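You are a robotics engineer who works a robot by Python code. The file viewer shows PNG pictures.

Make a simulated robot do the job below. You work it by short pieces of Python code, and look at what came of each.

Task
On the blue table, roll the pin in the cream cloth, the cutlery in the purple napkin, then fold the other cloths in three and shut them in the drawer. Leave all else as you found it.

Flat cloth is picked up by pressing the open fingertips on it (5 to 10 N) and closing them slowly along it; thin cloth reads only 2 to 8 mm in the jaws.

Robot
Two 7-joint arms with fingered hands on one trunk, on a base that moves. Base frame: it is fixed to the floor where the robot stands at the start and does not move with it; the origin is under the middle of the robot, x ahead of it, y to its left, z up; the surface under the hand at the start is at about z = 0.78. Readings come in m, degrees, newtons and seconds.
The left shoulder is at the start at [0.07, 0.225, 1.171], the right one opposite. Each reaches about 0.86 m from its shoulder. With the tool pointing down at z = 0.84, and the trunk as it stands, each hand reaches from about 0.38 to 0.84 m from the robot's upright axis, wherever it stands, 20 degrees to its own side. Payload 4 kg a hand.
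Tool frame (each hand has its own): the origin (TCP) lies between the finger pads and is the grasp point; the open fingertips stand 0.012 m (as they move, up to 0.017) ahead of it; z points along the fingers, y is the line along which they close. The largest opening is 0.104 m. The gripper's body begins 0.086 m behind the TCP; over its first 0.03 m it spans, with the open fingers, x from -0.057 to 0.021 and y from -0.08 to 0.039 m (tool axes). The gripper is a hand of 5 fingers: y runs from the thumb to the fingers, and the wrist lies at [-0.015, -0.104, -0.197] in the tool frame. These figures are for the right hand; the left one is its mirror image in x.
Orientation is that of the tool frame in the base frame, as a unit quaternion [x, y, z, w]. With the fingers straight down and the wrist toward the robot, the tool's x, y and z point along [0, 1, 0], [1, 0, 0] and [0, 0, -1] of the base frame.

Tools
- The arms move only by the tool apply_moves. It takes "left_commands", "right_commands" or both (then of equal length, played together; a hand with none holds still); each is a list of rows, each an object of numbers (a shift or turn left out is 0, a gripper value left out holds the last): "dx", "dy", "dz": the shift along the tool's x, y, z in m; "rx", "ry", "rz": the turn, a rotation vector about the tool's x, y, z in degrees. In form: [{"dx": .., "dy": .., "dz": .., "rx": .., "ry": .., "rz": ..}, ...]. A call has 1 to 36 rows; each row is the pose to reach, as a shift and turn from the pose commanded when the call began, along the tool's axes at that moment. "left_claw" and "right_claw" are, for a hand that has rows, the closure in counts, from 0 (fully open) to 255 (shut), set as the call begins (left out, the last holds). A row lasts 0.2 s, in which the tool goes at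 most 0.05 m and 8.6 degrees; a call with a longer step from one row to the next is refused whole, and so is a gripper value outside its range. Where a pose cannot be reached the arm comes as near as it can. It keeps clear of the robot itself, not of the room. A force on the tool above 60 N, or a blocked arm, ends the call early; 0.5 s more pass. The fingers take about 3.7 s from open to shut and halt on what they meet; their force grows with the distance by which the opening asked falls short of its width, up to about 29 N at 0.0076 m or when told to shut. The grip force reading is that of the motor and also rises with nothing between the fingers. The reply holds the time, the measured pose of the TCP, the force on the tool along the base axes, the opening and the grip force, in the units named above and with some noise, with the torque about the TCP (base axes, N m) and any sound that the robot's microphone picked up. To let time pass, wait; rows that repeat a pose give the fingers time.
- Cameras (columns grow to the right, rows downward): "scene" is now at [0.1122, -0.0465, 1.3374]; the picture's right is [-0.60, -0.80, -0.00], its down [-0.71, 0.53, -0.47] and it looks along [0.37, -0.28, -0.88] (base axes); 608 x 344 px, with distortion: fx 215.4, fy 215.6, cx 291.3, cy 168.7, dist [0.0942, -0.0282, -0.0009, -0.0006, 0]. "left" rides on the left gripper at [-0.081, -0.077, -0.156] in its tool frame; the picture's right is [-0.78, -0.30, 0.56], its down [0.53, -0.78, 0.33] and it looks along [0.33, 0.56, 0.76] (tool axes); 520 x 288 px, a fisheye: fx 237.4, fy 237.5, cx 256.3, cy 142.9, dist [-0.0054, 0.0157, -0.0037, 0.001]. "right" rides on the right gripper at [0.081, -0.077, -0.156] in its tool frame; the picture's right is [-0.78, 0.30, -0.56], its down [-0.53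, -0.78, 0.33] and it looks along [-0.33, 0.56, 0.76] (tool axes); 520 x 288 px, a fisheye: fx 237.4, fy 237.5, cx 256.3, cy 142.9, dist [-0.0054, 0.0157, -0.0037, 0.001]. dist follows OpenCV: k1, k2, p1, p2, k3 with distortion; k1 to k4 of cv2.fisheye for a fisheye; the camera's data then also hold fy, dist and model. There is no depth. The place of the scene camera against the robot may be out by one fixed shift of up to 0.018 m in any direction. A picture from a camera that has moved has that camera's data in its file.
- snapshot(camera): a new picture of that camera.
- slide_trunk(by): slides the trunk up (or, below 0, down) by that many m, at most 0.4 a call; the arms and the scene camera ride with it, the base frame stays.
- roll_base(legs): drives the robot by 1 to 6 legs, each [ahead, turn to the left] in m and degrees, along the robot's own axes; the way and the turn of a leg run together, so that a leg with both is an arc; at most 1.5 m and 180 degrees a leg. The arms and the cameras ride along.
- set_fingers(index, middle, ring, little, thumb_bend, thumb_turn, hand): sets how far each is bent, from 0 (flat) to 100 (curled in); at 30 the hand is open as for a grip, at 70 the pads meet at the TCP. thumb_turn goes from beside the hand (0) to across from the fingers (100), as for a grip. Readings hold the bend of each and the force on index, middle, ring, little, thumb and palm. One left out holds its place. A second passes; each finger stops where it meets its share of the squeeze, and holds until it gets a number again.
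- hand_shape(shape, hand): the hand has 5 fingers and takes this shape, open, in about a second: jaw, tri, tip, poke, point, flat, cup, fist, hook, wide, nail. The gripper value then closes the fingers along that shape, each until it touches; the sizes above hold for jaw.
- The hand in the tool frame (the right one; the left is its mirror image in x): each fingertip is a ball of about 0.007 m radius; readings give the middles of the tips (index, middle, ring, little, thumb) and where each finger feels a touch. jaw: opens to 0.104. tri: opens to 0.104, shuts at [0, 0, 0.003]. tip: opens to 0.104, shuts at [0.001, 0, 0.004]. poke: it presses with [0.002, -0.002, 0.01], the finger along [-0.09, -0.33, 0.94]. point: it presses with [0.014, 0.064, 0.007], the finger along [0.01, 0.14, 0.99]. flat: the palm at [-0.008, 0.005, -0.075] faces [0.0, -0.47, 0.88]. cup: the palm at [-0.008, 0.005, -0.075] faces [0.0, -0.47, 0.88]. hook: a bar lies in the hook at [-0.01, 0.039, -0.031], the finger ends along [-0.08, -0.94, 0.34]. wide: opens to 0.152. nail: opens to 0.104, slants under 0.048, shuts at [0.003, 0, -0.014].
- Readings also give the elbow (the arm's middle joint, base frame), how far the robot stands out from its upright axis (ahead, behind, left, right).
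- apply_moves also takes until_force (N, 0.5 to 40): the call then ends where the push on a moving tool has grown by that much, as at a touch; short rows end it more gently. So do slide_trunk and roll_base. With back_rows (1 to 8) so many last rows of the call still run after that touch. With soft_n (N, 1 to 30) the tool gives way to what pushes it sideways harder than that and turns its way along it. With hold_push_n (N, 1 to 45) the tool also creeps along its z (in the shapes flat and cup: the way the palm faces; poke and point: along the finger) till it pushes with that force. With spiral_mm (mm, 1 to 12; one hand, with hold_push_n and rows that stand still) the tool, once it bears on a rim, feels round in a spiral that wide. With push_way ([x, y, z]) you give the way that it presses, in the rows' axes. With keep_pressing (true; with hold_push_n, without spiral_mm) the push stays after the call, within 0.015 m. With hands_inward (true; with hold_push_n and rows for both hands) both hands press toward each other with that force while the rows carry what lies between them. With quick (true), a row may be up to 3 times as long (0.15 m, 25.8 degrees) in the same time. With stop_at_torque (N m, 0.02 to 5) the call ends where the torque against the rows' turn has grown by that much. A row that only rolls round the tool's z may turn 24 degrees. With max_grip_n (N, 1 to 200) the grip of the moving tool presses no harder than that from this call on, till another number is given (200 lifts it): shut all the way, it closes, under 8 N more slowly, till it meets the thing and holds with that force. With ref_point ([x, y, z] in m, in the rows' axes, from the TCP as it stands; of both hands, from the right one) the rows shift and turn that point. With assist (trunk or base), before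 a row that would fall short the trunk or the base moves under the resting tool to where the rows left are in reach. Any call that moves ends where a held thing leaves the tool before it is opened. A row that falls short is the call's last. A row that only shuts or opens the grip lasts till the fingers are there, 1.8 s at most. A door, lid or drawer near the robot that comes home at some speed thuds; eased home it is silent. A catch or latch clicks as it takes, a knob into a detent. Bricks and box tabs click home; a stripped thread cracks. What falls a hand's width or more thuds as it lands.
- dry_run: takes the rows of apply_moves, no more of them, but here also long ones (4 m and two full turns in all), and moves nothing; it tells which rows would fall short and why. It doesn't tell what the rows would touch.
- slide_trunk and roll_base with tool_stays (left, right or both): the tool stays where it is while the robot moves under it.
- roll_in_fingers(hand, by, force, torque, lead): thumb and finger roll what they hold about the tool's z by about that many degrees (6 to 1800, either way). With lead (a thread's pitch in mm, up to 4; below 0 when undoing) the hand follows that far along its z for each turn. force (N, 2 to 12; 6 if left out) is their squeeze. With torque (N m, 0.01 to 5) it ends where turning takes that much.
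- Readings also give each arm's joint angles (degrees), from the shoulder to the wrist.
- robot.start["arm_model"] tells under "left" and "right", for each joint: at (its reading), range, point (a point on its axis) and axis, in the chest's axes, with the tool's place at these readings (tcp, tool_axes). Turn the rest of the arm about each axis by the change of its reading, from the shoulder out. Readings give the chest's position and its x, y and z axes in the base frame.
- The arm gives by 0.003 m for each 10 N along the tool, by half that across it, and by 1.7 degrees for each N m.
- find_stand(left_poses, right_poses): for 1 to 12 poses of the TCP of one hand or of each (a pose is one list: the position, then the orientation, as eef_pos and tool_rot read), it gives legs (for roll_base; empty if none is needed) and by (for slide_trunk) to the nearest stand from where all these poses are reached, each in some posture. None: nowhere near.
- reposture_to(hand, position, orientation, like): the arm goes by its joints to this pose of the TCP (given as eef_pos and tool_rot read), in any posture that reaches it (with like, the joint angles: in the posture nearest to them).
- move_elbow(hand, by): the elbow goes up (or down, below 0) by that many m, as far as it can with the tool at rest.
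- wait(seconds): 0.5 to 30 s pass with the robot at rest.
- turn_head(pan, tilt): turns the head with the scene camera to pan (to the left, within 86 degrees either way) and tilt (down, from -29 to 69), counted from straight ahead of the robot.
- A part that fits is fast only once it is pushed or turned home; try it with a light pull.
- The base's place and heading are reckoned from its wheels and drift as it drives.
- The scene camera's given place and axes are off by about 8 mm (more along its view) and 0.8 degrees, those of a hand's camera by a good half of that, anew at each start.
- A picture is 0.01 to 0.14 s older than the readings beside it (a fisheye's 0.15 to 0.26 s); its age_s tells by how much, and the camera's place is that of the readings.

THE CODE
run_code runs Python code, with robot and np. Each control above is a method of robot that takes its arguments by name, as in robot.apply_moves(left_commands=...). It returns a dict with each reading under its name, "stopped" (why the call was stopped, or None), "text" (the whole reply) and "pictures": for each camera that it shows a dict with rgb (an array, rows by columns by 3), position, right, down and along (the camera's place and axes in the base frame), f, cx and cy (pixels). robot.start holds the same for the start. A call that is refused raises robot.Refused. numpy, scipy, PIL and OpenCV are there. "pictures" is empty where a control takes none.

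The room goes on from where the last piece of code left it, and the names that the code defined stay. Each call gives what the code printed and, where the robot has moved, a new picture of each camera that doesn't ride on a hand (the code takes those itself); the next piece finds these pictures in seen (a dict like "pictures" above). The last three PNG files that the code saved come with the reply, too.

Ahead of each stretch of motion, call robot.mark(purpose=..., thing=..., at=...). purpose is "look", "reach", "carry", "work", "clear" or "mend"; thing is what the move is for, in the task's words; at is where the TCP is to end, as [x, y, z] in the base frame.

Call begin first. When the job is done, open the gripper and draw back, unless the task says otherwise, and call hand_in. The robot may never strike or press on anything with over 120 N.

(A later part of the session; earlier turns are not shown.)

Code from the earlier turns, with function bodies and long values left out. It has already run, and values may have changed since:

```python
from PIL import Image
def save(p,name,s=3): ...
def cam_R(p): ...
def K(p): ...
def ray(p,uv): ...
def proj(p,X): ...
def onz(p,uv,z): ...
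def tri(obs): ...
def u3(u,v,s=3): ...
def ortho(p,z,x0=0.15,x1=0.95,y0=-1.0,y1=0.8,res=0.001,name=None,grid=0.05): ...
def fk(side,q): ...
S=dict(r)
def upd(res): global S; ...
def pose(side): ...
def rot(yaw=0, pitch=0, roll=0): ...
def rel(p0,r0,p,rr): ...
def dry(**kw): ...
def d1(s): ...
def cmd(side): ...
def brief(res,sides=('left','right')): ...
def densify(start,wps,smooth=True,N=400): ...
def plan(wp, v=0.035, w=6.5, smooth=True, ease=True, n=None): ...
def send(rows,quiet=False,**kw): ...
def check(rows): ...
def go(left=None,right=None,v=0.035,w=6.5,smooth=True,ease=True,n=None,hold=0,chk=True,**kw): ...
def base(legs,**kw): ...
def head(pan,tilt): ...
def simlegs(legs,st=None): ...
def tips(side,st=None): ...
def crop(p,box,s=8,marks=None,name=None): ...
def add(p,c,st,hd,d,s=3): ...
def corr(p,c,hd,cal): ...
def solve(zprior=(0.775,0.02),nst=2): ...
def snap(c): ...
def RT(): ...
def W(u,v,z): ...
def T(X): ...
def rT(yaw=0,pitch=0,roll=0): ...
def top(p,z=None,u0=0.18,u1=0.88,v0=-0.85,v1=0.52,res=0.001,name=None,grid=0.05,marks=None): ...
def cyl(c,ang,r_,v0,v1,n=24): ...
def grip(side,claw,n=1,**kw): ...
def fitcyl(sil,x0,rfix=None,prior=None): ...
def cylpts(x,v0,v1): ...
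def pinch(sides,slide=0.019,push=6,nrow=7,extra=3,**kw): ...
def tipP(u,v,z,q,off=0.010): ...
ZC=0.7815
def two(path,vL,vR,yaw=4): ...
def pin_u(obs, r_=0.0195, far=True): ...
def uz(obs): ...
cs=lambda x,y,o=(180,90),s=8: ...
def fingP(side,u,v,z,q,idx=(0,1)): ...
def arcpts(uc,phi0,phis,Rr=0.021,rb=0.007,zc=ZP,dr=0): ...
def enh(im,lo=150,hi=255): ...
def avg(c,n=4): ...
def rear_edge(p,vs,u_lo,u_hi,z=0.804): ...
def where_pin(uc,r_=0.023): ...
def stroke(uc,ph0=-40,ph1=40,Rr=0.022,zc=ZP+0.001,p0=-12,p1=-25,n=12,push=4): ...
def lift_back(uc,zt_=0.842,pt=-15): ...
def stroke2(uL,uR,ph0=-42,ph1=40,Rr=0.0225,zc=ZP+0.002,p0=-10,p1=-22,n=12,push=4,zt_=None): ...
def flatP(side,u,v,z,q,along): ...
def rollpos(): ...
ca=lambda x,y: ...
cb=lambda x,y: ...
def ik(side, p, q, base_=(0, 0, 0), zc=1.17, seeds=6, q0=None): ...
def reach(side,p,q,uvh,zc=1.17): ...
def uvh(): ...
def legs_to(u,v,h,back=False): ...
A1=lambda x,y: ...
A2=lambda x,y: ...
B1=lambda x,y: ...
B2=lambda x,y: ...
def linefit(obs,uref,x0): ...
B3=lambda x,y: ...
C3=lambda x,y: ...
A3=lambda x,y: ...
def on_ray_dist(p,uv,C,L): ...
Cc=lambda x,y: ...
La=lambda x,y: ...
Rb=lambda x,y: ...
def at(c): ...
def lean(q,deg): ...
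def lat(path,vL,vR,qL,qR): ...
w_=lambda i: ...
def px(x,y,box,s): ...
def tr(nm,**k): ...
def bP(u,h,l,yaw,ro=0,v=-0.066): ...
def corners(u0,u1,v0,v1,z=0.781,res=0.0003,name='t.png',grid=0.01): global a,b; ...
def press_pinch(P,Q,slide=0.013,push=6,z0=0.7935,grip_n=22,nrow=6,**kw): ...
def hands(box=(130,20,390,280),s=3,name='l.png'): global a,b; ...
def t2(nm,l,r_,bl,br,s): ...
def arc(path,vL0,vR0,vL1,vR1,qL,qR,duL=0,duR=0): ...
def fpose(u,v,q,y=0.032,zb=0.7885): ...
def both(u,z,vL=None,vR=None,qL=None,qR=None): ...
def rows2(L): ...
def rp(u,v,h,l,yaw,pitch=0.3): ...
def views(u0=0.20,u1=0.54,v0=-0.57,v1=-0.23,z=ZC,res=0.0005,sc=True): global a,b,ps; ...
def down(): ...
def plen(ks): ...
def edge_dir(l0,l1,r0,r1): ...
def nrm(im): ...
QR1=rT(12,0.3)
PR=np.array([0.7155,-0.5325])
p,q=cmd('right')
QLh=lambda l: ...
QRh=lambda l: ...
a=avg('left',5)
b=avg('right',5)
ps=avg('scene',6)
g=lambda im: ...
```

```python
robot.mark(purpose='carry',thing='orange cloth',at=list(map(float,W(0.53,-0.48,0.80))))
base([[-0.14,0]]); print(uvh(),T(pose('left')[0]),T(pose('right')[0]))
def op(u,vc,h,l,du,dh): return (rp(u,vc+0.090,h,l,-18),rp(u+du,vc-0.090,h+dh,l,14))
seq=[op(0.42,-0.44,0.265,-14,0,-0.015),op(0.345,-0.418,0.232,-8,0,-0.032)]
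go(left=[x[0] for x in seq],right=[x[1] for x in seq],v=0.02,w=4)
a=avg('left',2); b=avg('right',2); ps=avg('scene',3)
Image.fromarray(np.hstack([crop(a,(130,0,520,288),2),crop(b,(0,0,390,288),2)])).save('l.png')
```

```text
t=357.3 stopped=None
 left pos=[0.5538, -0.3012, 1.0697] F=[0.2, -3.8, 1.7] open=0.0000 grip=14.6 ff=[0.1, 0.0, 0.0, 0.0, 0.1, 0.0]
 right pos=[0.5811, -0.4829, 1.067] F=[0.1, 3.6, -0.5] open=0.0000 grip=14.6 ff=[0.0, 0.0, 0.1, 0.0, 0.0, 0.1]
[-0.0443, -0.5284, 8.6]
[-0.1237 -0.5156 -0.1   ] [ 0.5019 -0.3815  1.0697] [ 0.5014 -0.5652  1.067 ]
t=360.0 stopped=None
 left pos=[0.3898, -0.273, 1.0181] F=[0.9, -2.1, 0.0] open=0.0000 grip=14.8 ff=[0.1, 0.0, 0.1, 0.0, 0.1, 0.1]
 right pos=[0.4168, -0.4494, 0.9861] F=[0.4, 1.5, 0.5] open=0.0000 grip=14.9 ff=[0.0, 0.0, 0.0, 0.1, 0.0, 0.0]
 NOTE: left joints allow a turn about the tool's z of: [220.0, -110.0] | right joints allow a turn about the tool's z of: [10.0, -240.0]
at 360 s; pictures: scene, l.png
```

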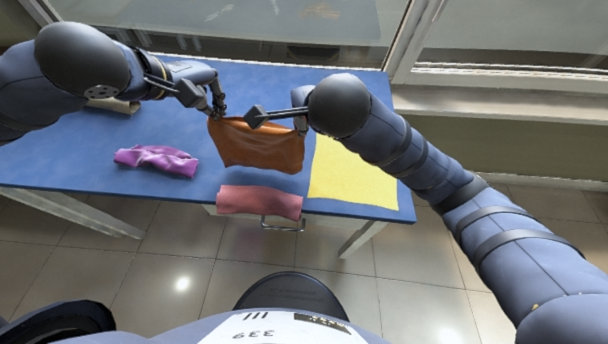

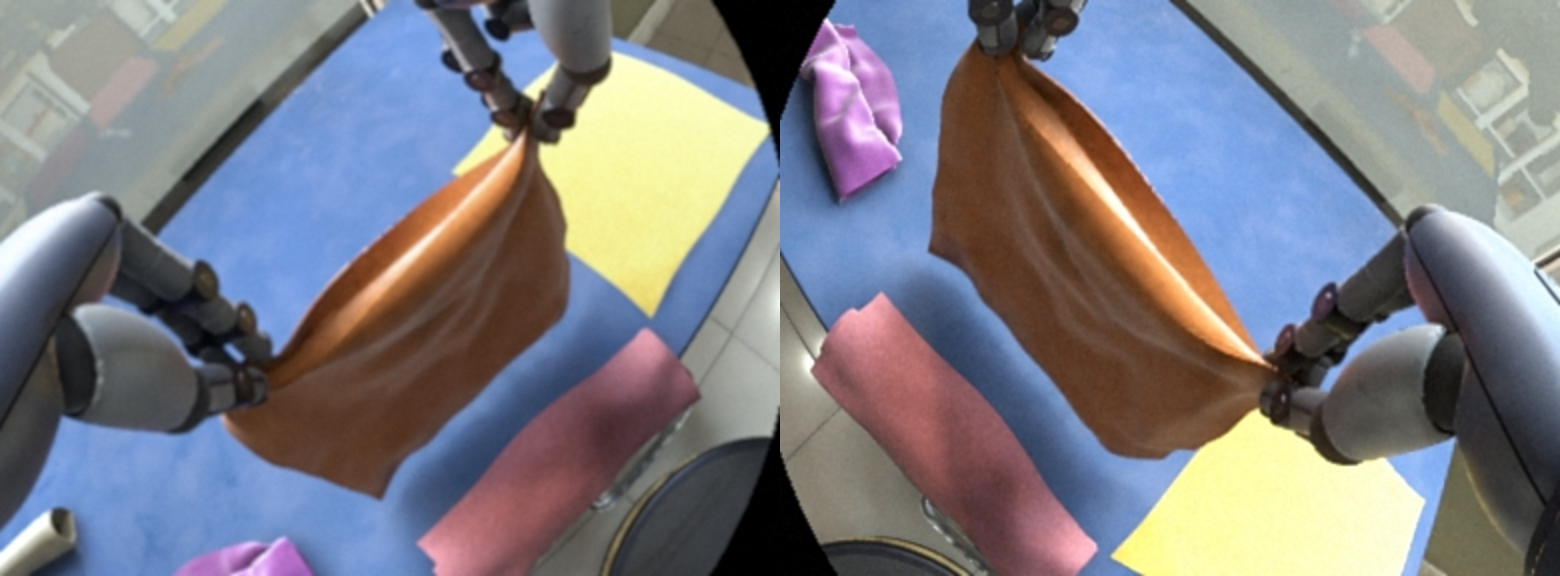

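```python
seq=[op(0.365,-0.414,0.205,-6,0,-0.033),op(0.42,-0.406,0.158,-4,-0.004,-0.030),op(0.49,-0.397,0.092,-2,-0.018,-0.018),op(0.545,-0.391,0.040,0,-0.030,-0.006),op(0.568,-0.389,0.014,0,-0.036,0)]
go(left=[x[0] for x in seq],right=[x[1] for x in seq],v=0.02,w=4)
views(0.28,0.62,-0.57,-0.23)
```

```text
t=364.8 stopped=None
 left pos=[0.6063, -0.2115, 0.7998] F=[0.0, -3.0, 0.3] open=0.0000 grip=15.2 ff=[0.0, 0.1, 0.1, 0.0, 0.0, 0.0]
 right pos=[0.5985, -0.3922, 0.7996] F=[-0.2, 1.7, 0.9] open=0.0000 grip=15.1 ff=[0.0, 0.0, 0.0, 0.0, 0.0, 0.0]
 NOTE: left joints allow a turn about the tool's z of: [50.0, -100.0] | right joints allow a turn about the tool's z of: [50.0, -70.0]
at 365 s; pictures: scene, t.png, s.png, l.png
```

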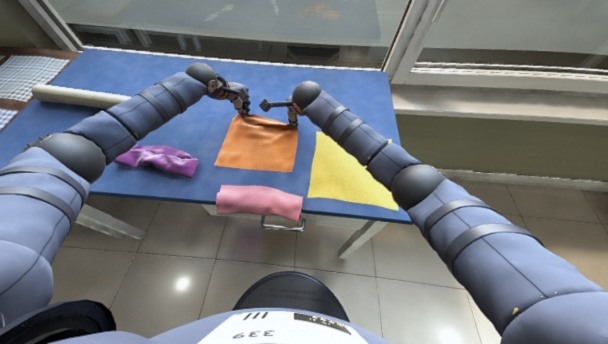

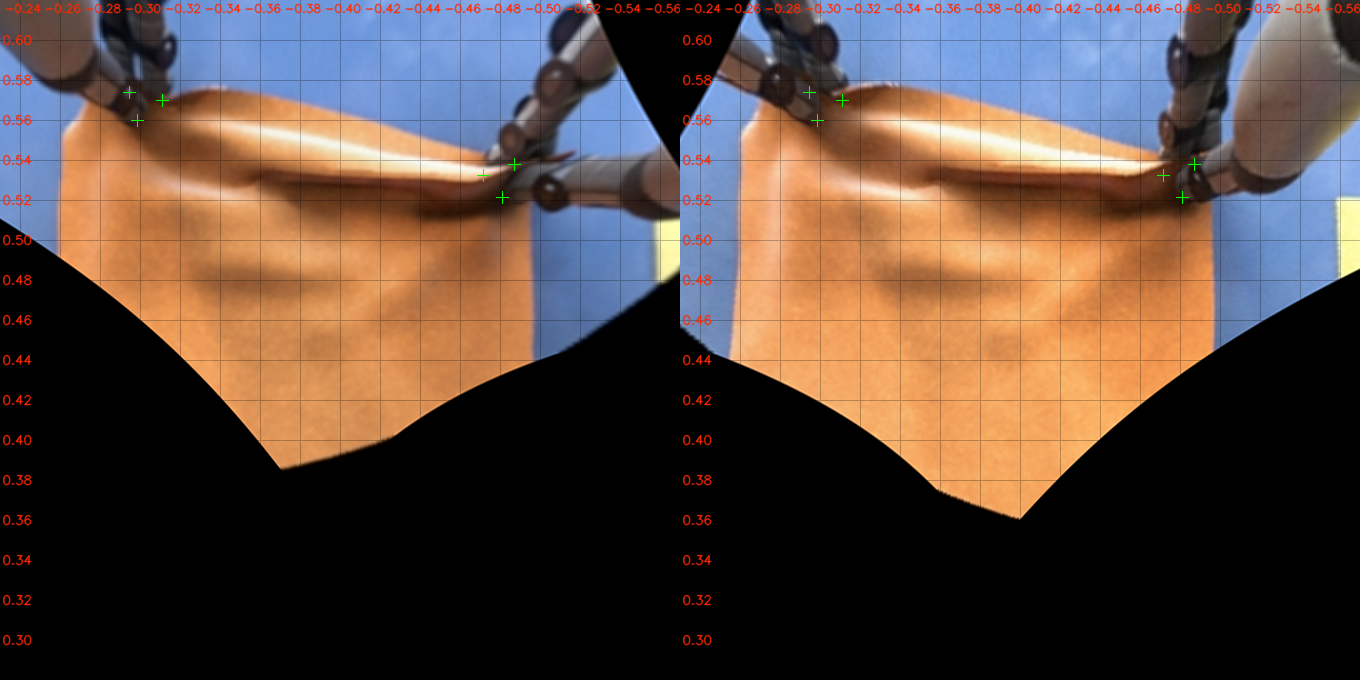

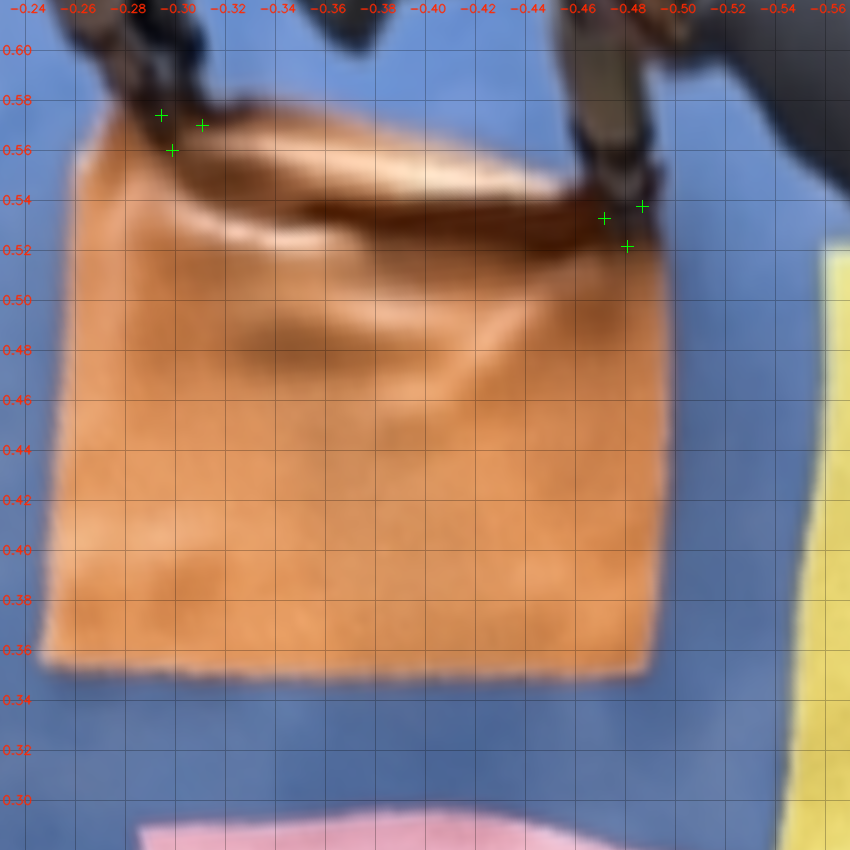

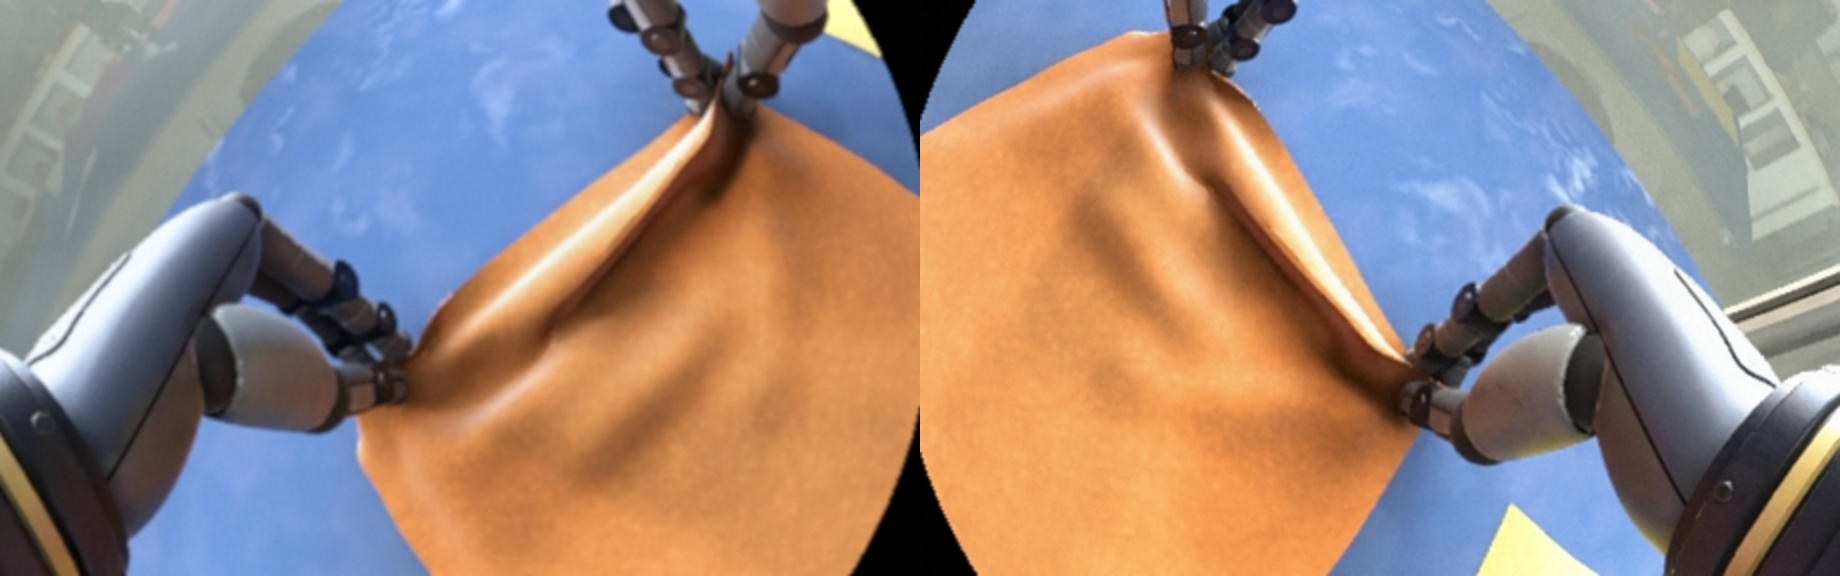

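```python
pL,qL=cmd('left'); pR,qR=cmd('right')
pL=pL.copy(); pR=pR.copy(); pL[2]=0.7945; pR[2]=0.7935
send({'left':[(pL,qL)],'right':[(pR,qR)]},quiet=True)
send({'right':[(pR,qR)]*3},hold_push_n=3,quiet=True)
pR,qR=cmd('right'); n=10
rows={'left':[(pL+W(0.0,0.0,0)*(i+1)/n,qL) for i in range(n)],'right':[(pR+W(0.033,0.003,0)*(i+1)/n,qR) for i in range(n)]}
print(check(rows)[:120])
send(rows,hold_push_n=3,left_claw=190,right_claw=120)
print(np.round(T(tips('left'))[[0,1,4]],4),np.round(T(tips('right'))[[0,1,4]],4))
views(0.40,0.66,-0.55,-0.21)
```

```text
every row is in reach
left fingertips at the last pose, as now bent (base frame): [[0.61, -0.22, 0.79], [0.611, -0.203, 
t=368.8 stopped=None
 left pos=[0.6058, -0.2108, 0.7911] F=[-2.0, -1.4, 3.0] open=0.0209 grip=1.1 ff=[1.1, 0.1, 0.0, 0.0, 0.2, 0.1]
 right pos=[0.6293, -0.385, 0.7923] F=[-1.3, -1.4, 1.3] open=0.0551 grip=0.0 ff=[0.1, 0.1, 0.0, 0.1, 0.1, 0.0]
 NOTE: left joints allow a turn about the tool's z of: [50.0, -100.0] | right joints allow a turn about the tool's z of: [40.0, -50.0]
[[ 0.5793 -0.3129  0.7884]
 [ 0.5848 -0.2971  0.7877]
 [ 0.5534 -0.2959  0.7894]] [[ 0.5952 -0.4585  0.7889]
 [ 0.5998 -0.4757  0.789 ]
 [ 0.5306 -0.4843  0.7894]]
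at 369 s; pictures: scene, t.png, s.png, l.png
```

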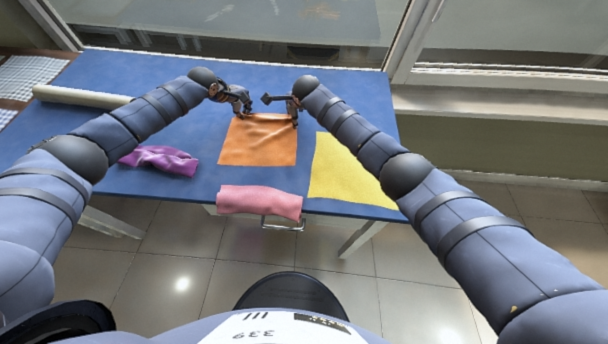

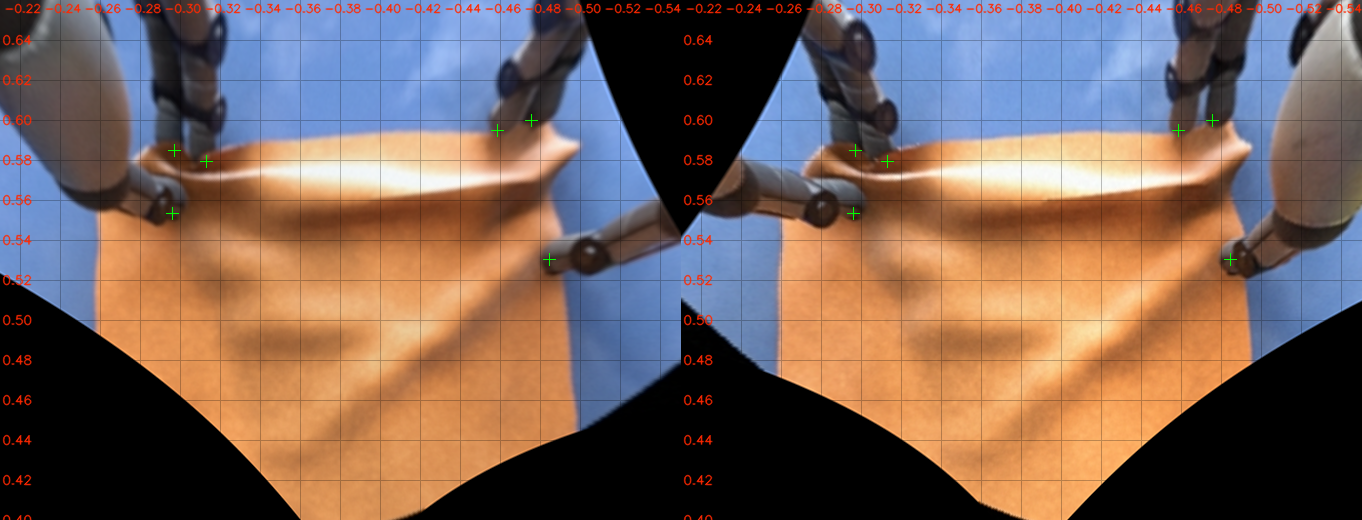

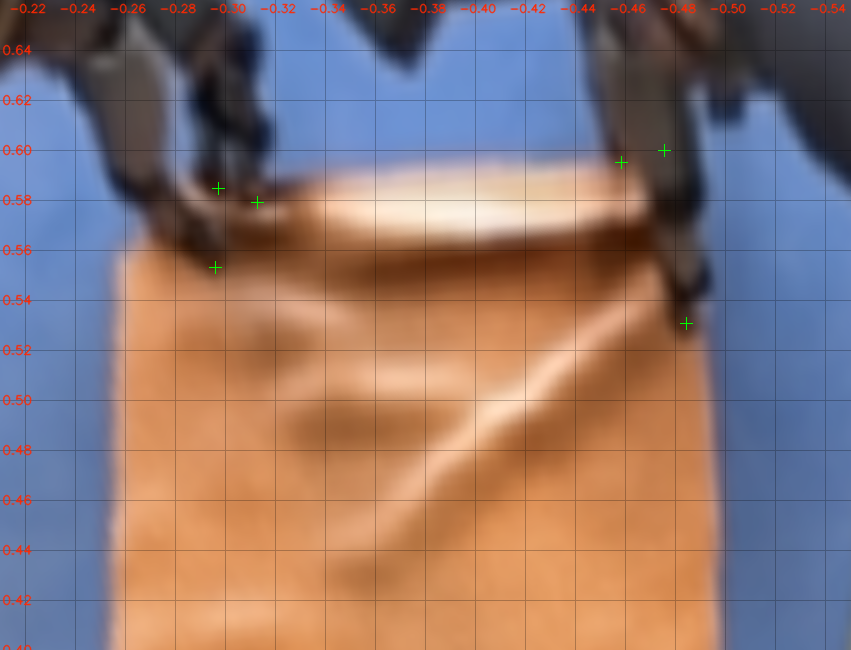

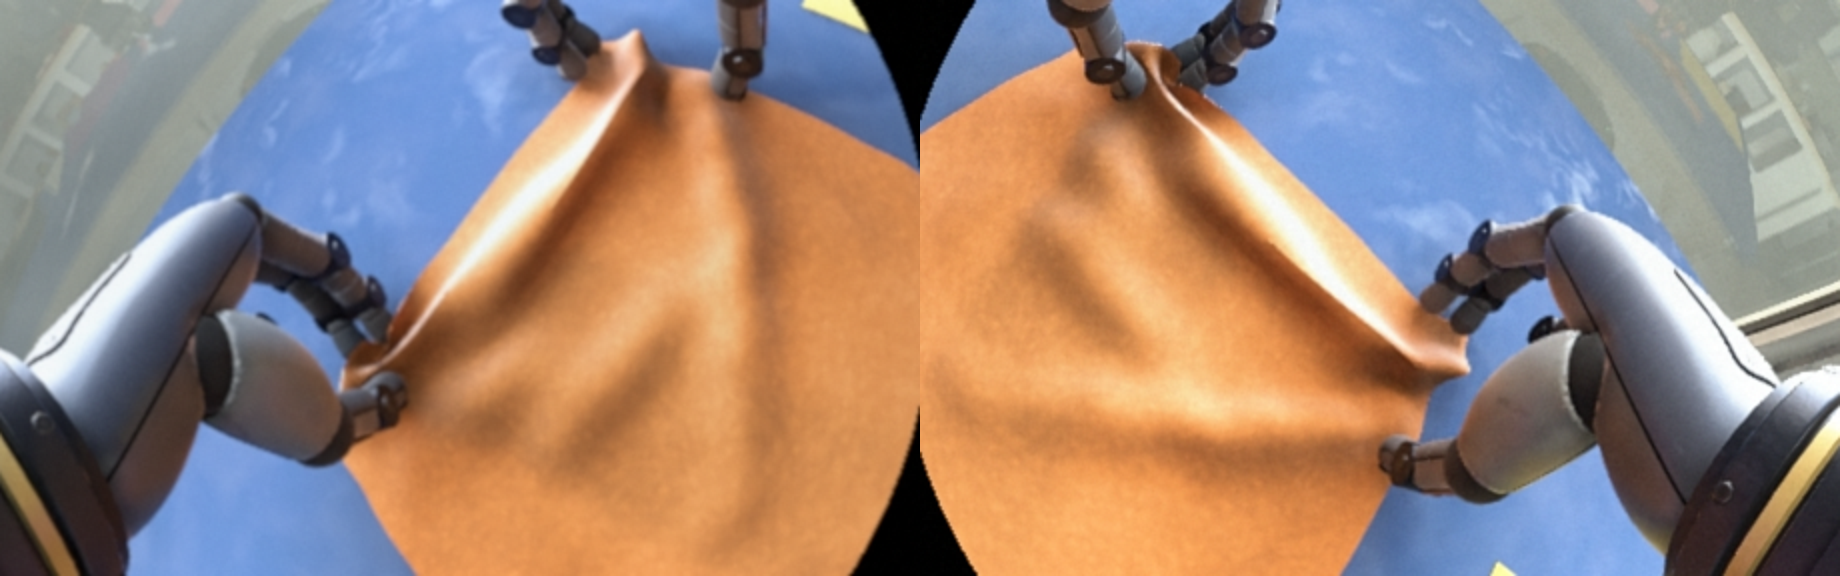

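```python
robot.mark(purpose='clear',thing='orange cloth',at=list(map(float,W(0.52,-0.50,0.87))))
pL,qL=cmd('left'); pR,qR=cmd('right')
go(left=[(pL+W(0.004,0,0.025),qL),(W(0.545,-0.27,0.86),lean(rT(-5),-12)),(W(0.50,-0.25,0.875),lean(rT(0),-25))],right=[(pR+W(0.002,0,0.025),qR),(W(0.545,-0.52,0.86),lean(rT(5),-12)),(W(0.50,-0.55,0.875),lean(rT(0),-25))],v=0.03,w=5,left_claw=140,right_claw=140)
s1=avg('scene',5); top(s1,ZC,0.17,0.66,-0.60,-0.18,0.0005,'t.png',0.02)
robot.mark(purpose='reach',thing='drawer',at=list(map(float,W(0.195,-0.475,0.70))))
base([[-0.20,0]]); print(uvh())
go(left=[(W(0.22,-0.26,0.865),lean(rT(0),-32)),(W(0.16,-0.27,0.85),lean(rT(0),-36))],right=[(W(0.17,-0.53,0.85),lean(rT(0),-40)),(W(0.11,-0.49,0.76),lean(rT(0),-58))],v=0.035,w=6)
a=avg('left',4); b=avg('right',4); ps=avg('scene',4)
print(S['left_elbow'],S['right_elbow'],S['right_joint angles'])
crop(a,(0,0,520,288),2,None,'l.png'); crop(b,(0,0,520,288),2,None,'r.png');
```

```text
t=369.8 stopped=stopped in row 3 (right hand): the held thing left the tool; the commanded pose is now the measured one
 left pos=[0.607, -0.2053, 0.8275] F=[-1.0, 1.8, 0.0] open=0.0464 grip=0.0 ff=[0.1, 0.0, 0.1, 0.0, 0.0, 0.1]
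 right pos=[0.6312, -0.3914, 0.8284] F=[0.3, -0.2, 0.5] open=0.0441 grip=0.0 ff=[0.0, 0.0, 0.1, 0.0, 0.0, 0.1]
 NOTE: left joints allow a turn about the tool's z of: [60.0, -110.0] | right joints allow a turn about the tool's z of: [50.0, -60.0] | stopped in row 3 (right hand): the held thing left the tool; the commanded pose is now the measured one
t=371.8 stopped=None
 left pos=[0.4063, -0.2358, 0.8287] F=[-1.5, 0.2, 0.5] open=0.0470 grip=0.1 ff=[0.0, 0.0, 0.0, 0.0, 0.0, 0.0]
 right pos=[0.4303, -0.4216, 0.8297] F=[0.7, -0.8, -0.1] open=0.0464 grip=0.1 ff=[0.0, 0.1, 0.0, 0.0, 0.0, 0.0]
[-0.2459, -0.5604, 8.7]
[-0.3278 -0.5168  0.    ]
t=374.6 stopped=None
 left pos=[0.2001, -0.2422, 0.8497] F=[1.8, 0.3, 1.9] open=0.0470 grip=0.1 ff=[0.1, 0.0, 0.1, 0.1, 0.0, 0.0]
 right pos=[0.1839, -0.4673, 0.7586] F=[-0.4, 1.0, -0.2] open=0.0464 grip=0.1 ff=[0.0, 0.1, 0.1, 0.1, 0.0, 0.1]
 NOTE: left joints allow a turn about the tool's z of: [60.0, -120.0] | right joints allow a turn about the tool's z of: [70.0, -200.0]
[-0.214, -0.039, 1.007] [-0.029, -0.814, 0.864] [19.1, 13.7, -88.6, 89.2, -76.3, -84.8, 103.9]
at 375 s; pictures: scene, t.png, l.png, r.png
```

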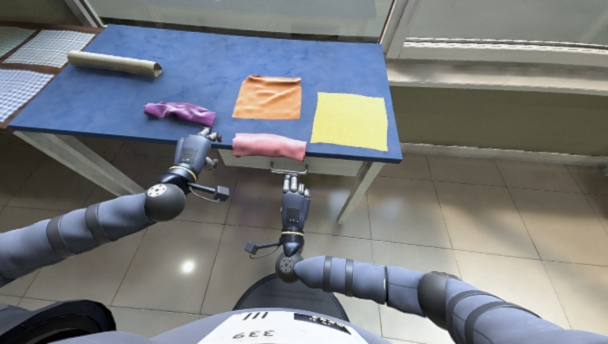

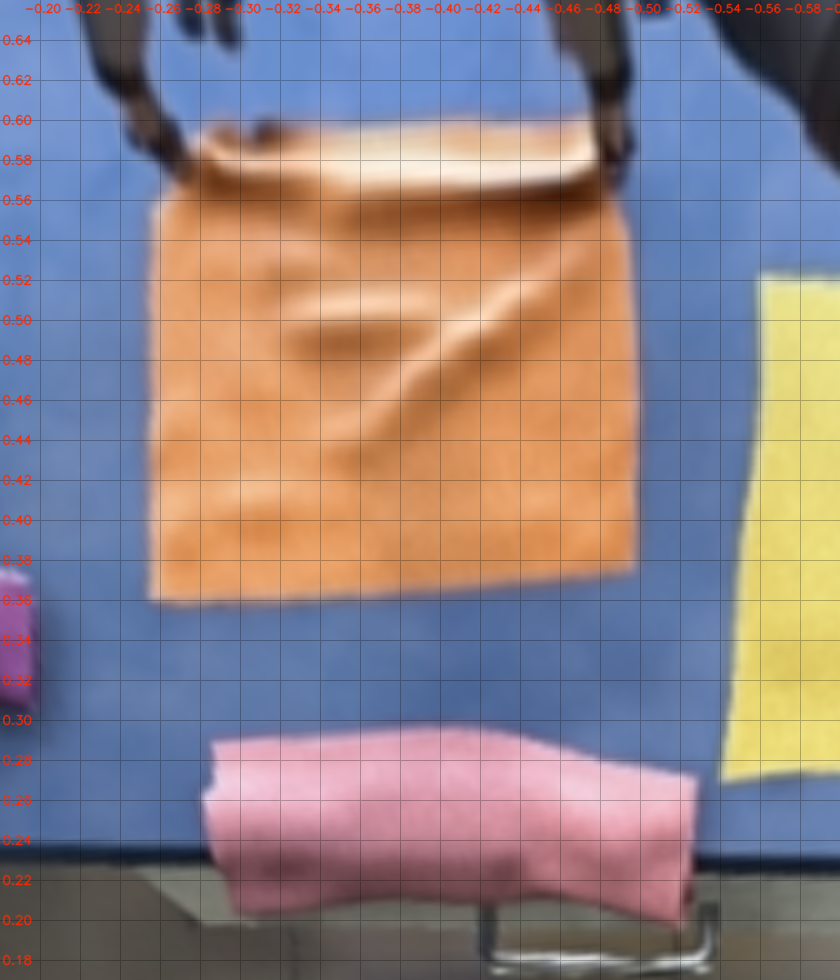

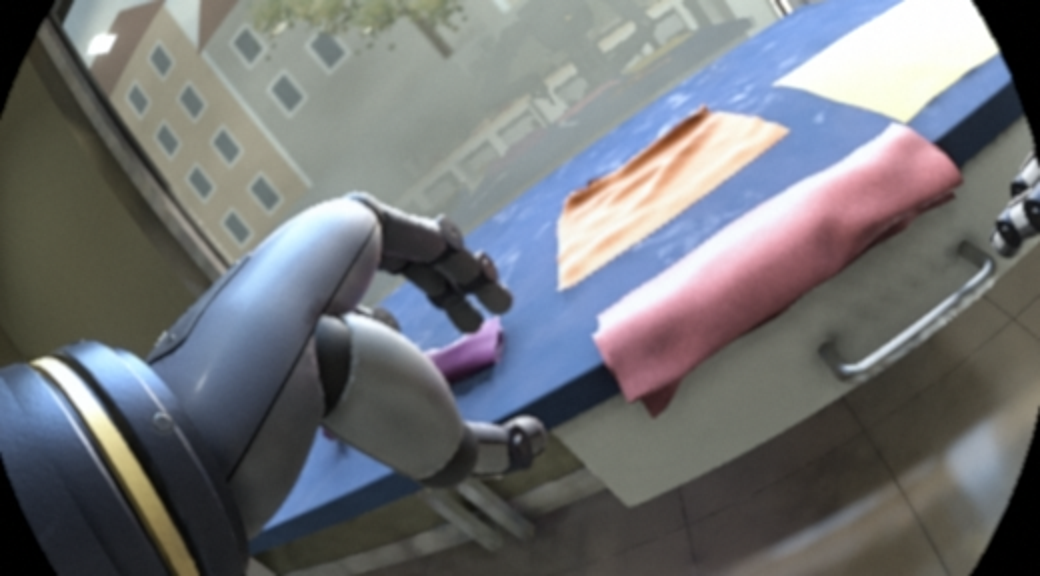

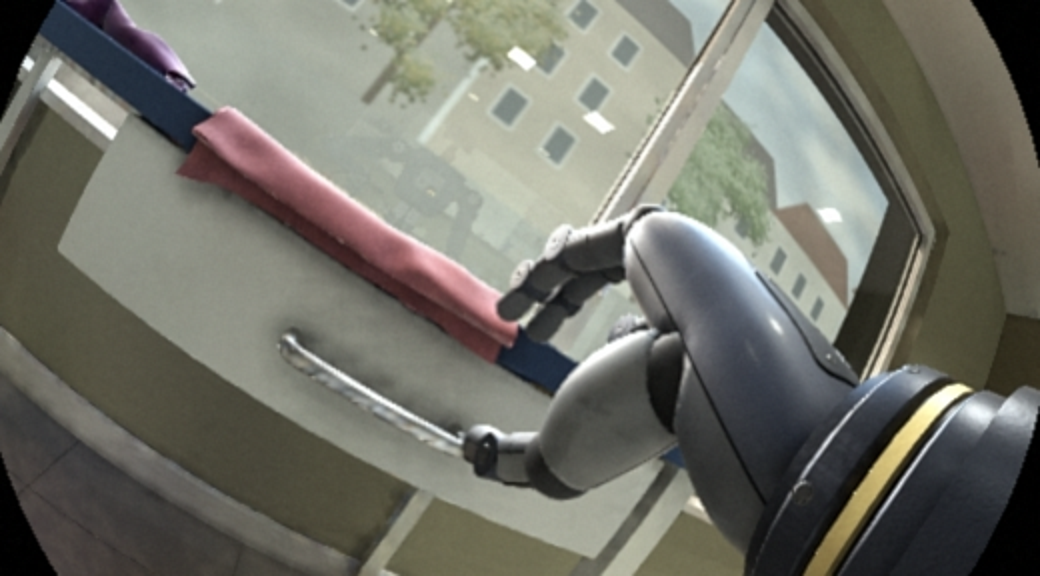

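```python
pl,pr=a,b
crop(a,(380,100,520,220),8,None,'l.png'); crop(b,(70,40,290,250),5,None,'r.png'); crop(ps,(210,120,400,200),7,None,'s.png');
```

```text
at 375 s; pictures: l.png, r.png, s.png
```

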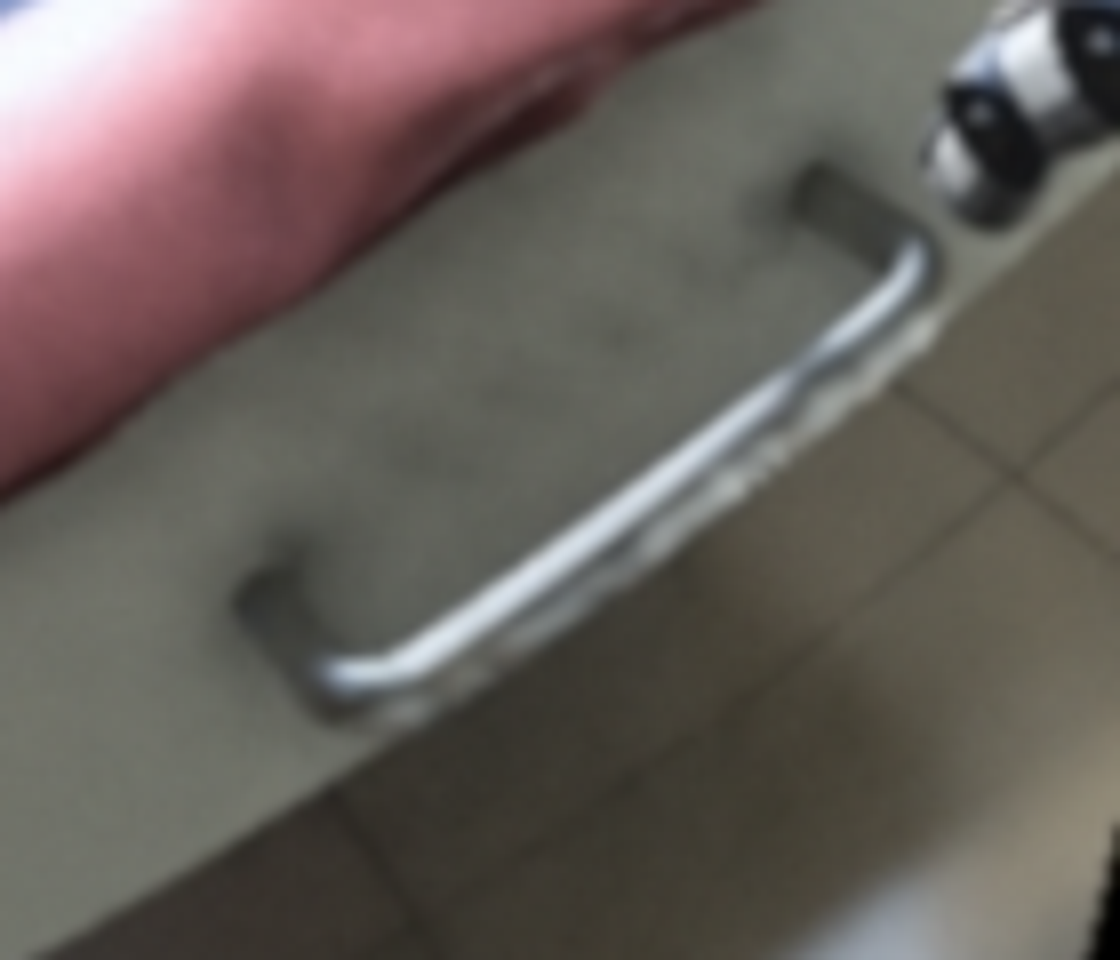

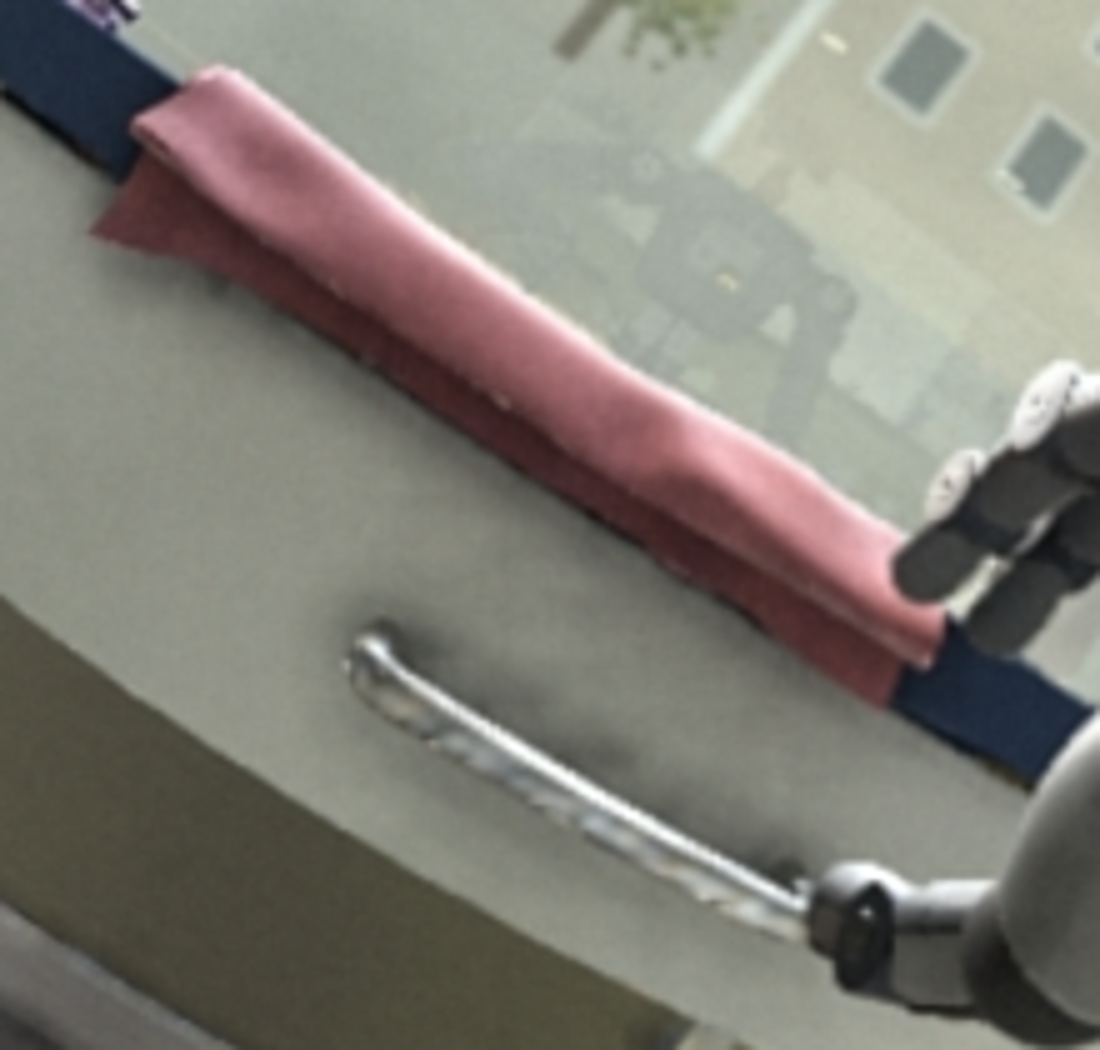

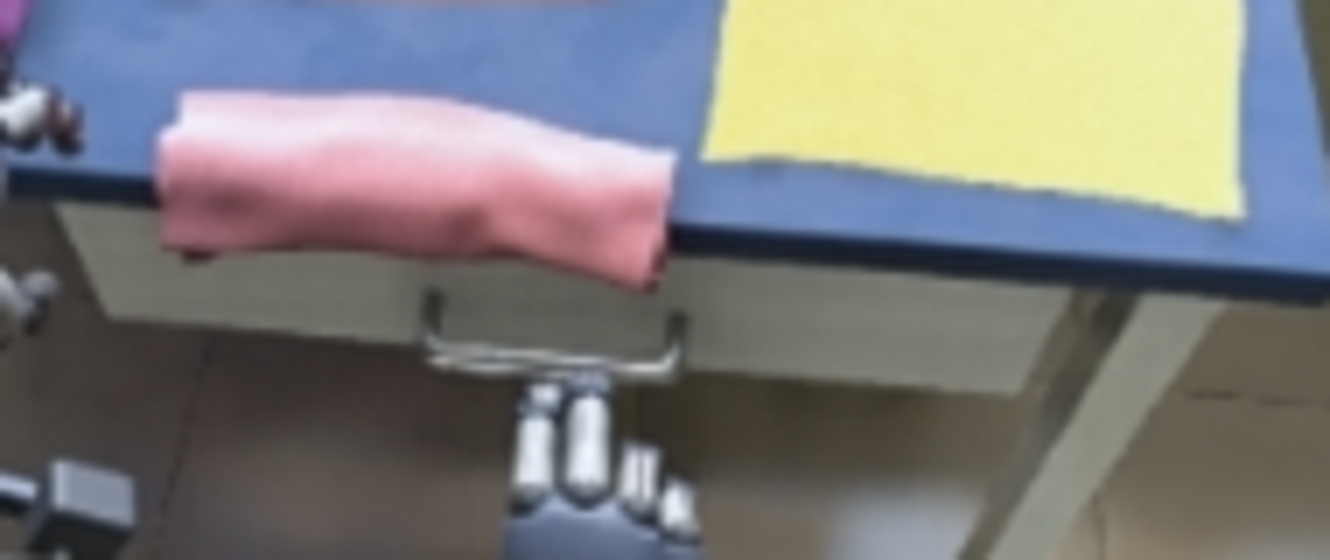

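```python
BL=(380,100);BR=(70,40);BS=(210,120); SL,SR,SS=8,5,7
tr('left post root',l=(265,590),r=(378,640),s=(434,297))
tr('left bend',l=(360,700),r=(375,672),s=(438,355))
tr('right post root',l=(815,190),r=(782,880),s=(679,320))
tr('right bend',l=(922,270),s=(672,370))
BL=(0,0);BR=(0,0);SL=SR=2
tr('front bottom-left',l=(629,508),r=(57,250),s=(108,318))
tr('front top-left',l=(551,431),r=(131,112))
tr('front bottom-right',r=(595,560),s=(1020,395))
tr('flap L corner',l=(654,418),r=(176,173),s=(188,260))
tr('crease L',l=(629,403),r=(192,130),s=(164,247))
tr('crease R',l=(962,183),r=(512,346),s=(652,290))
tr('flap R',l=(950,200),r=(495,363))
tr('far L',l=(597,318),s=(181,93))
for x,y in[(100,62),(140,88)]:
    d=RT().inv().apply(ray(b,px(x,y,(0,0),2))[0]); c=T(np.array(b['position'])); print(c+d*(0.233-c[0])/d[0])
for x,y in[(100,90),(140,116),(530,383)]:
    d=RT().inv().apply(ray(b,px(x,y,(0,0),2))[0]); c=T(np.array(b['position'])); print(c+d*(0.233-c[0])/d[0])
```

```text
left post root [ 0.2377 -0.4084  0.6915] [0.0018 0.0014 0.0009]
left bend [ 0.2039 -0.4118  0.6926] [0.0027 0.0017 0.0042]
right post root [ 0.2357 -0.5366  0.6904] [0.0018 0.0013 0.0014]
right bend [ 0.2043 -0.5344  0.692 ] [0.0014 0.0014]
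front bottom-left [ 0.2409 -0.2244  0.6405] [0.0004 0.0017 0.0014]
front top-left [ 0.2413 -0.2254  0.7485] [0.0015 0.0015]
front bottom-right [ 0.2364 -0.7252  0.6355] [0.0005 0.0005]
flap L corner [ 0.2176 -0.2928  0.7374] [0.0005 0.0003 0.0007]
crease L [ 0.2071 -0.29    0.7644] [0.0009 0.0005 0.0006]
crease R [ 0.2026 -0.5213  0.7647] [0.0012 0.0012 0.0004]
flap R [ 0.2194 -0.5237  0.7478] [0.0028 0.0028]
far L [ 0.2873 -0.2847  0.7797] [0.0003 0.0003]
[ 0.233  -0.1853  0.7632]
[ 0.233  -0.2274  0.7652]
[ 0.233  -0.1993  0.7485]
[ 0.233  -0.24    0.7508]
[ 0.233  -0.563   0.7483]
at 375 s; pictures: none, as the robot has not moved
```

```python
_go=go
def go(*a_,cont=False,**k):
    r=_go(*a_,**k)
    if r['stopped'] and 'held thing left' in r['stopped'] and not cont: raise RuntimeError(r['stopped'])
    return r
BAR=np.array([0.2030,-0.473,0.692])
QH=lean(rT(0,0),-66); zt=QH.apply([0,0,1])
pH=W(*BAR)+zt*0.004
for d_ in (0.1,0.15,0.2): print(d_,check({'right':[(pH,QH),(pH+W(-d_,0,0),QH)]})[:160])
go(right=[(pH-zt*0.05+W(-0.01,0,-0.005),QH),(pH-zt*0.018,QH)],v=0.025,w=5,right_claw=165)
b=avg('right',3); a=avg('left',3)
print(np.round(T(tips('right'))[[0,1,4]],4),S['right_elbow'],S['right_joint angles'])
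mk=np.array([W(BAR[0],BAR[1]+x,BAR[2]) for x in(-0.04,-0.02,0,0.02,0.04)])
Image.fromarray(np.hstack([crop(a,(380,90,520,230),6,proj(a,mk)),crop(b,(170,110,310,250),6,proj(b,mk))])).save('l.png')
```

```text
0.1 every row is in reach
right fingertips at the last pose, as now bent (base frame): [[0.193, -0.44, 0.716], [0.195, -0.458, 0.716], [0.129, -0.484, 0.706], [0.12
0.15 every row is in reach
right fingertips at the last pose, as now bent (base frame): [[0.143, -0.448, 0.716], [0.146, -0.465, 0.716], [0.08, -0.492, 0.706], [0.07
0.2 every row is in reach
right fingertips at the last pose, as now bent (base frame): [[0.094, -0.455, 0.716], [0.096, -0.473, 0.716], [0.03, -0.499, 0.706], [0.02
t=376.3 stopped=None
 right pos=[0.2609, -0.4386, 0.6969] F=[-1.9, 2.1, -0.4] open=0.0364 grip=0.1 ff=[0.0, 0.0, 0.0, 0.1, 0.0, 0.0]
 NOTE: right joints allow a turn about the tool's z of: [10.0, -200.0]
[[ 0.2049 -0.4644  0.7178]
 [ 0.2051 -0.4819  0.7183]
 [ 0.1835 -0.4721  0.6719]] [-0.014, -0.728, 0.87] [23.8, -0.7, -87.9, 50.6, -82.9, -81.5, 128.3]
at 376 s; pictures: scene, l.png
```

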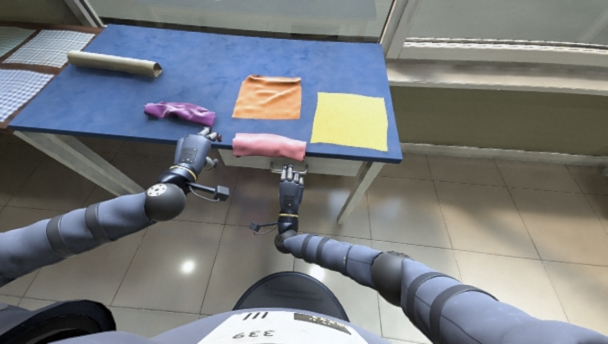

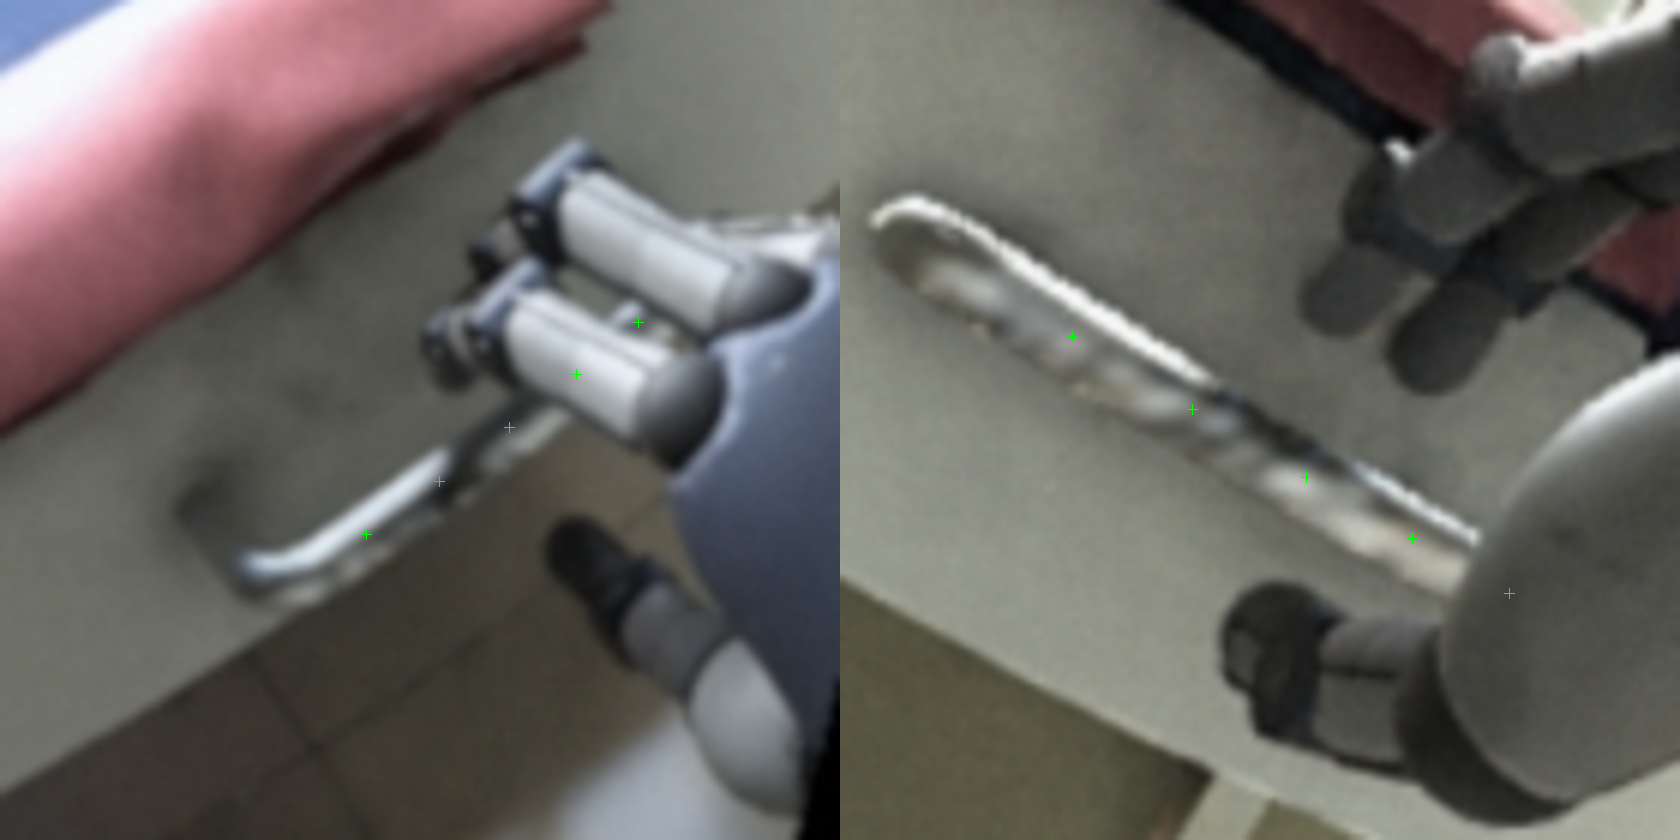

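```python
send({'right':[(pH-zt*x,QH) for x in (0.011,0.004,-0.002)]},until_force=8,quiet=True)
grip('right',255,n=5,max_grip_n=25)
print(np.round(T(tips('right'))[[0,1,4]],4))
robot.mark(purpose='work',thing='drawer',at=list(map(float,W(-0.02,-0.473,0.692))))
p,q=cmd('right'); U0=T(pose('right')[0])[0]
send({'right':[(p+W(-x,0,0),q) for x in (0.004,0.010,0.018,0.027,0.036,0.045,0.054,0.063,0.07)]},soft_n=8,until_force=25)
a=avg('left',3); b=avg('right',3)
crop(a,(200,0,520,288),3,None,'l.png'); crop(b,(0,0,400,288),2,None,'r.png');
```

```text
t=380.0 stopped=None
 right pos=[0.2798, -0.4373, 0.686] F=[1.9, 2.1, -0.7] open=0.0000 grip=25.2 ff=[13.6, 7.2, 0.1, 0.0, 23.5, 0.0]
 NOTE: right joints allow a turn about the tool's z of: [0.0, -200.0]
[[ 0.2141 -0.4648  0.6883]
 [ 0.2116 -0.484   0.6836]
 [ 0.2111 -0.473   0.6822]]
t=383.2 stopped=None
 right pos=[0.2103, -0.4461, 0.6857] F=[4.0, 4.5, -4.5] open=0.0000 grip=25.3 ff=[0.0, 0.1, 0.0, 0.1, 0.1, 0.0]
 NOTE: right joints allow a turn about the tool's z of: [20.0, -210.0]
at 383 s; pictures: scene, l.png, r.png
```

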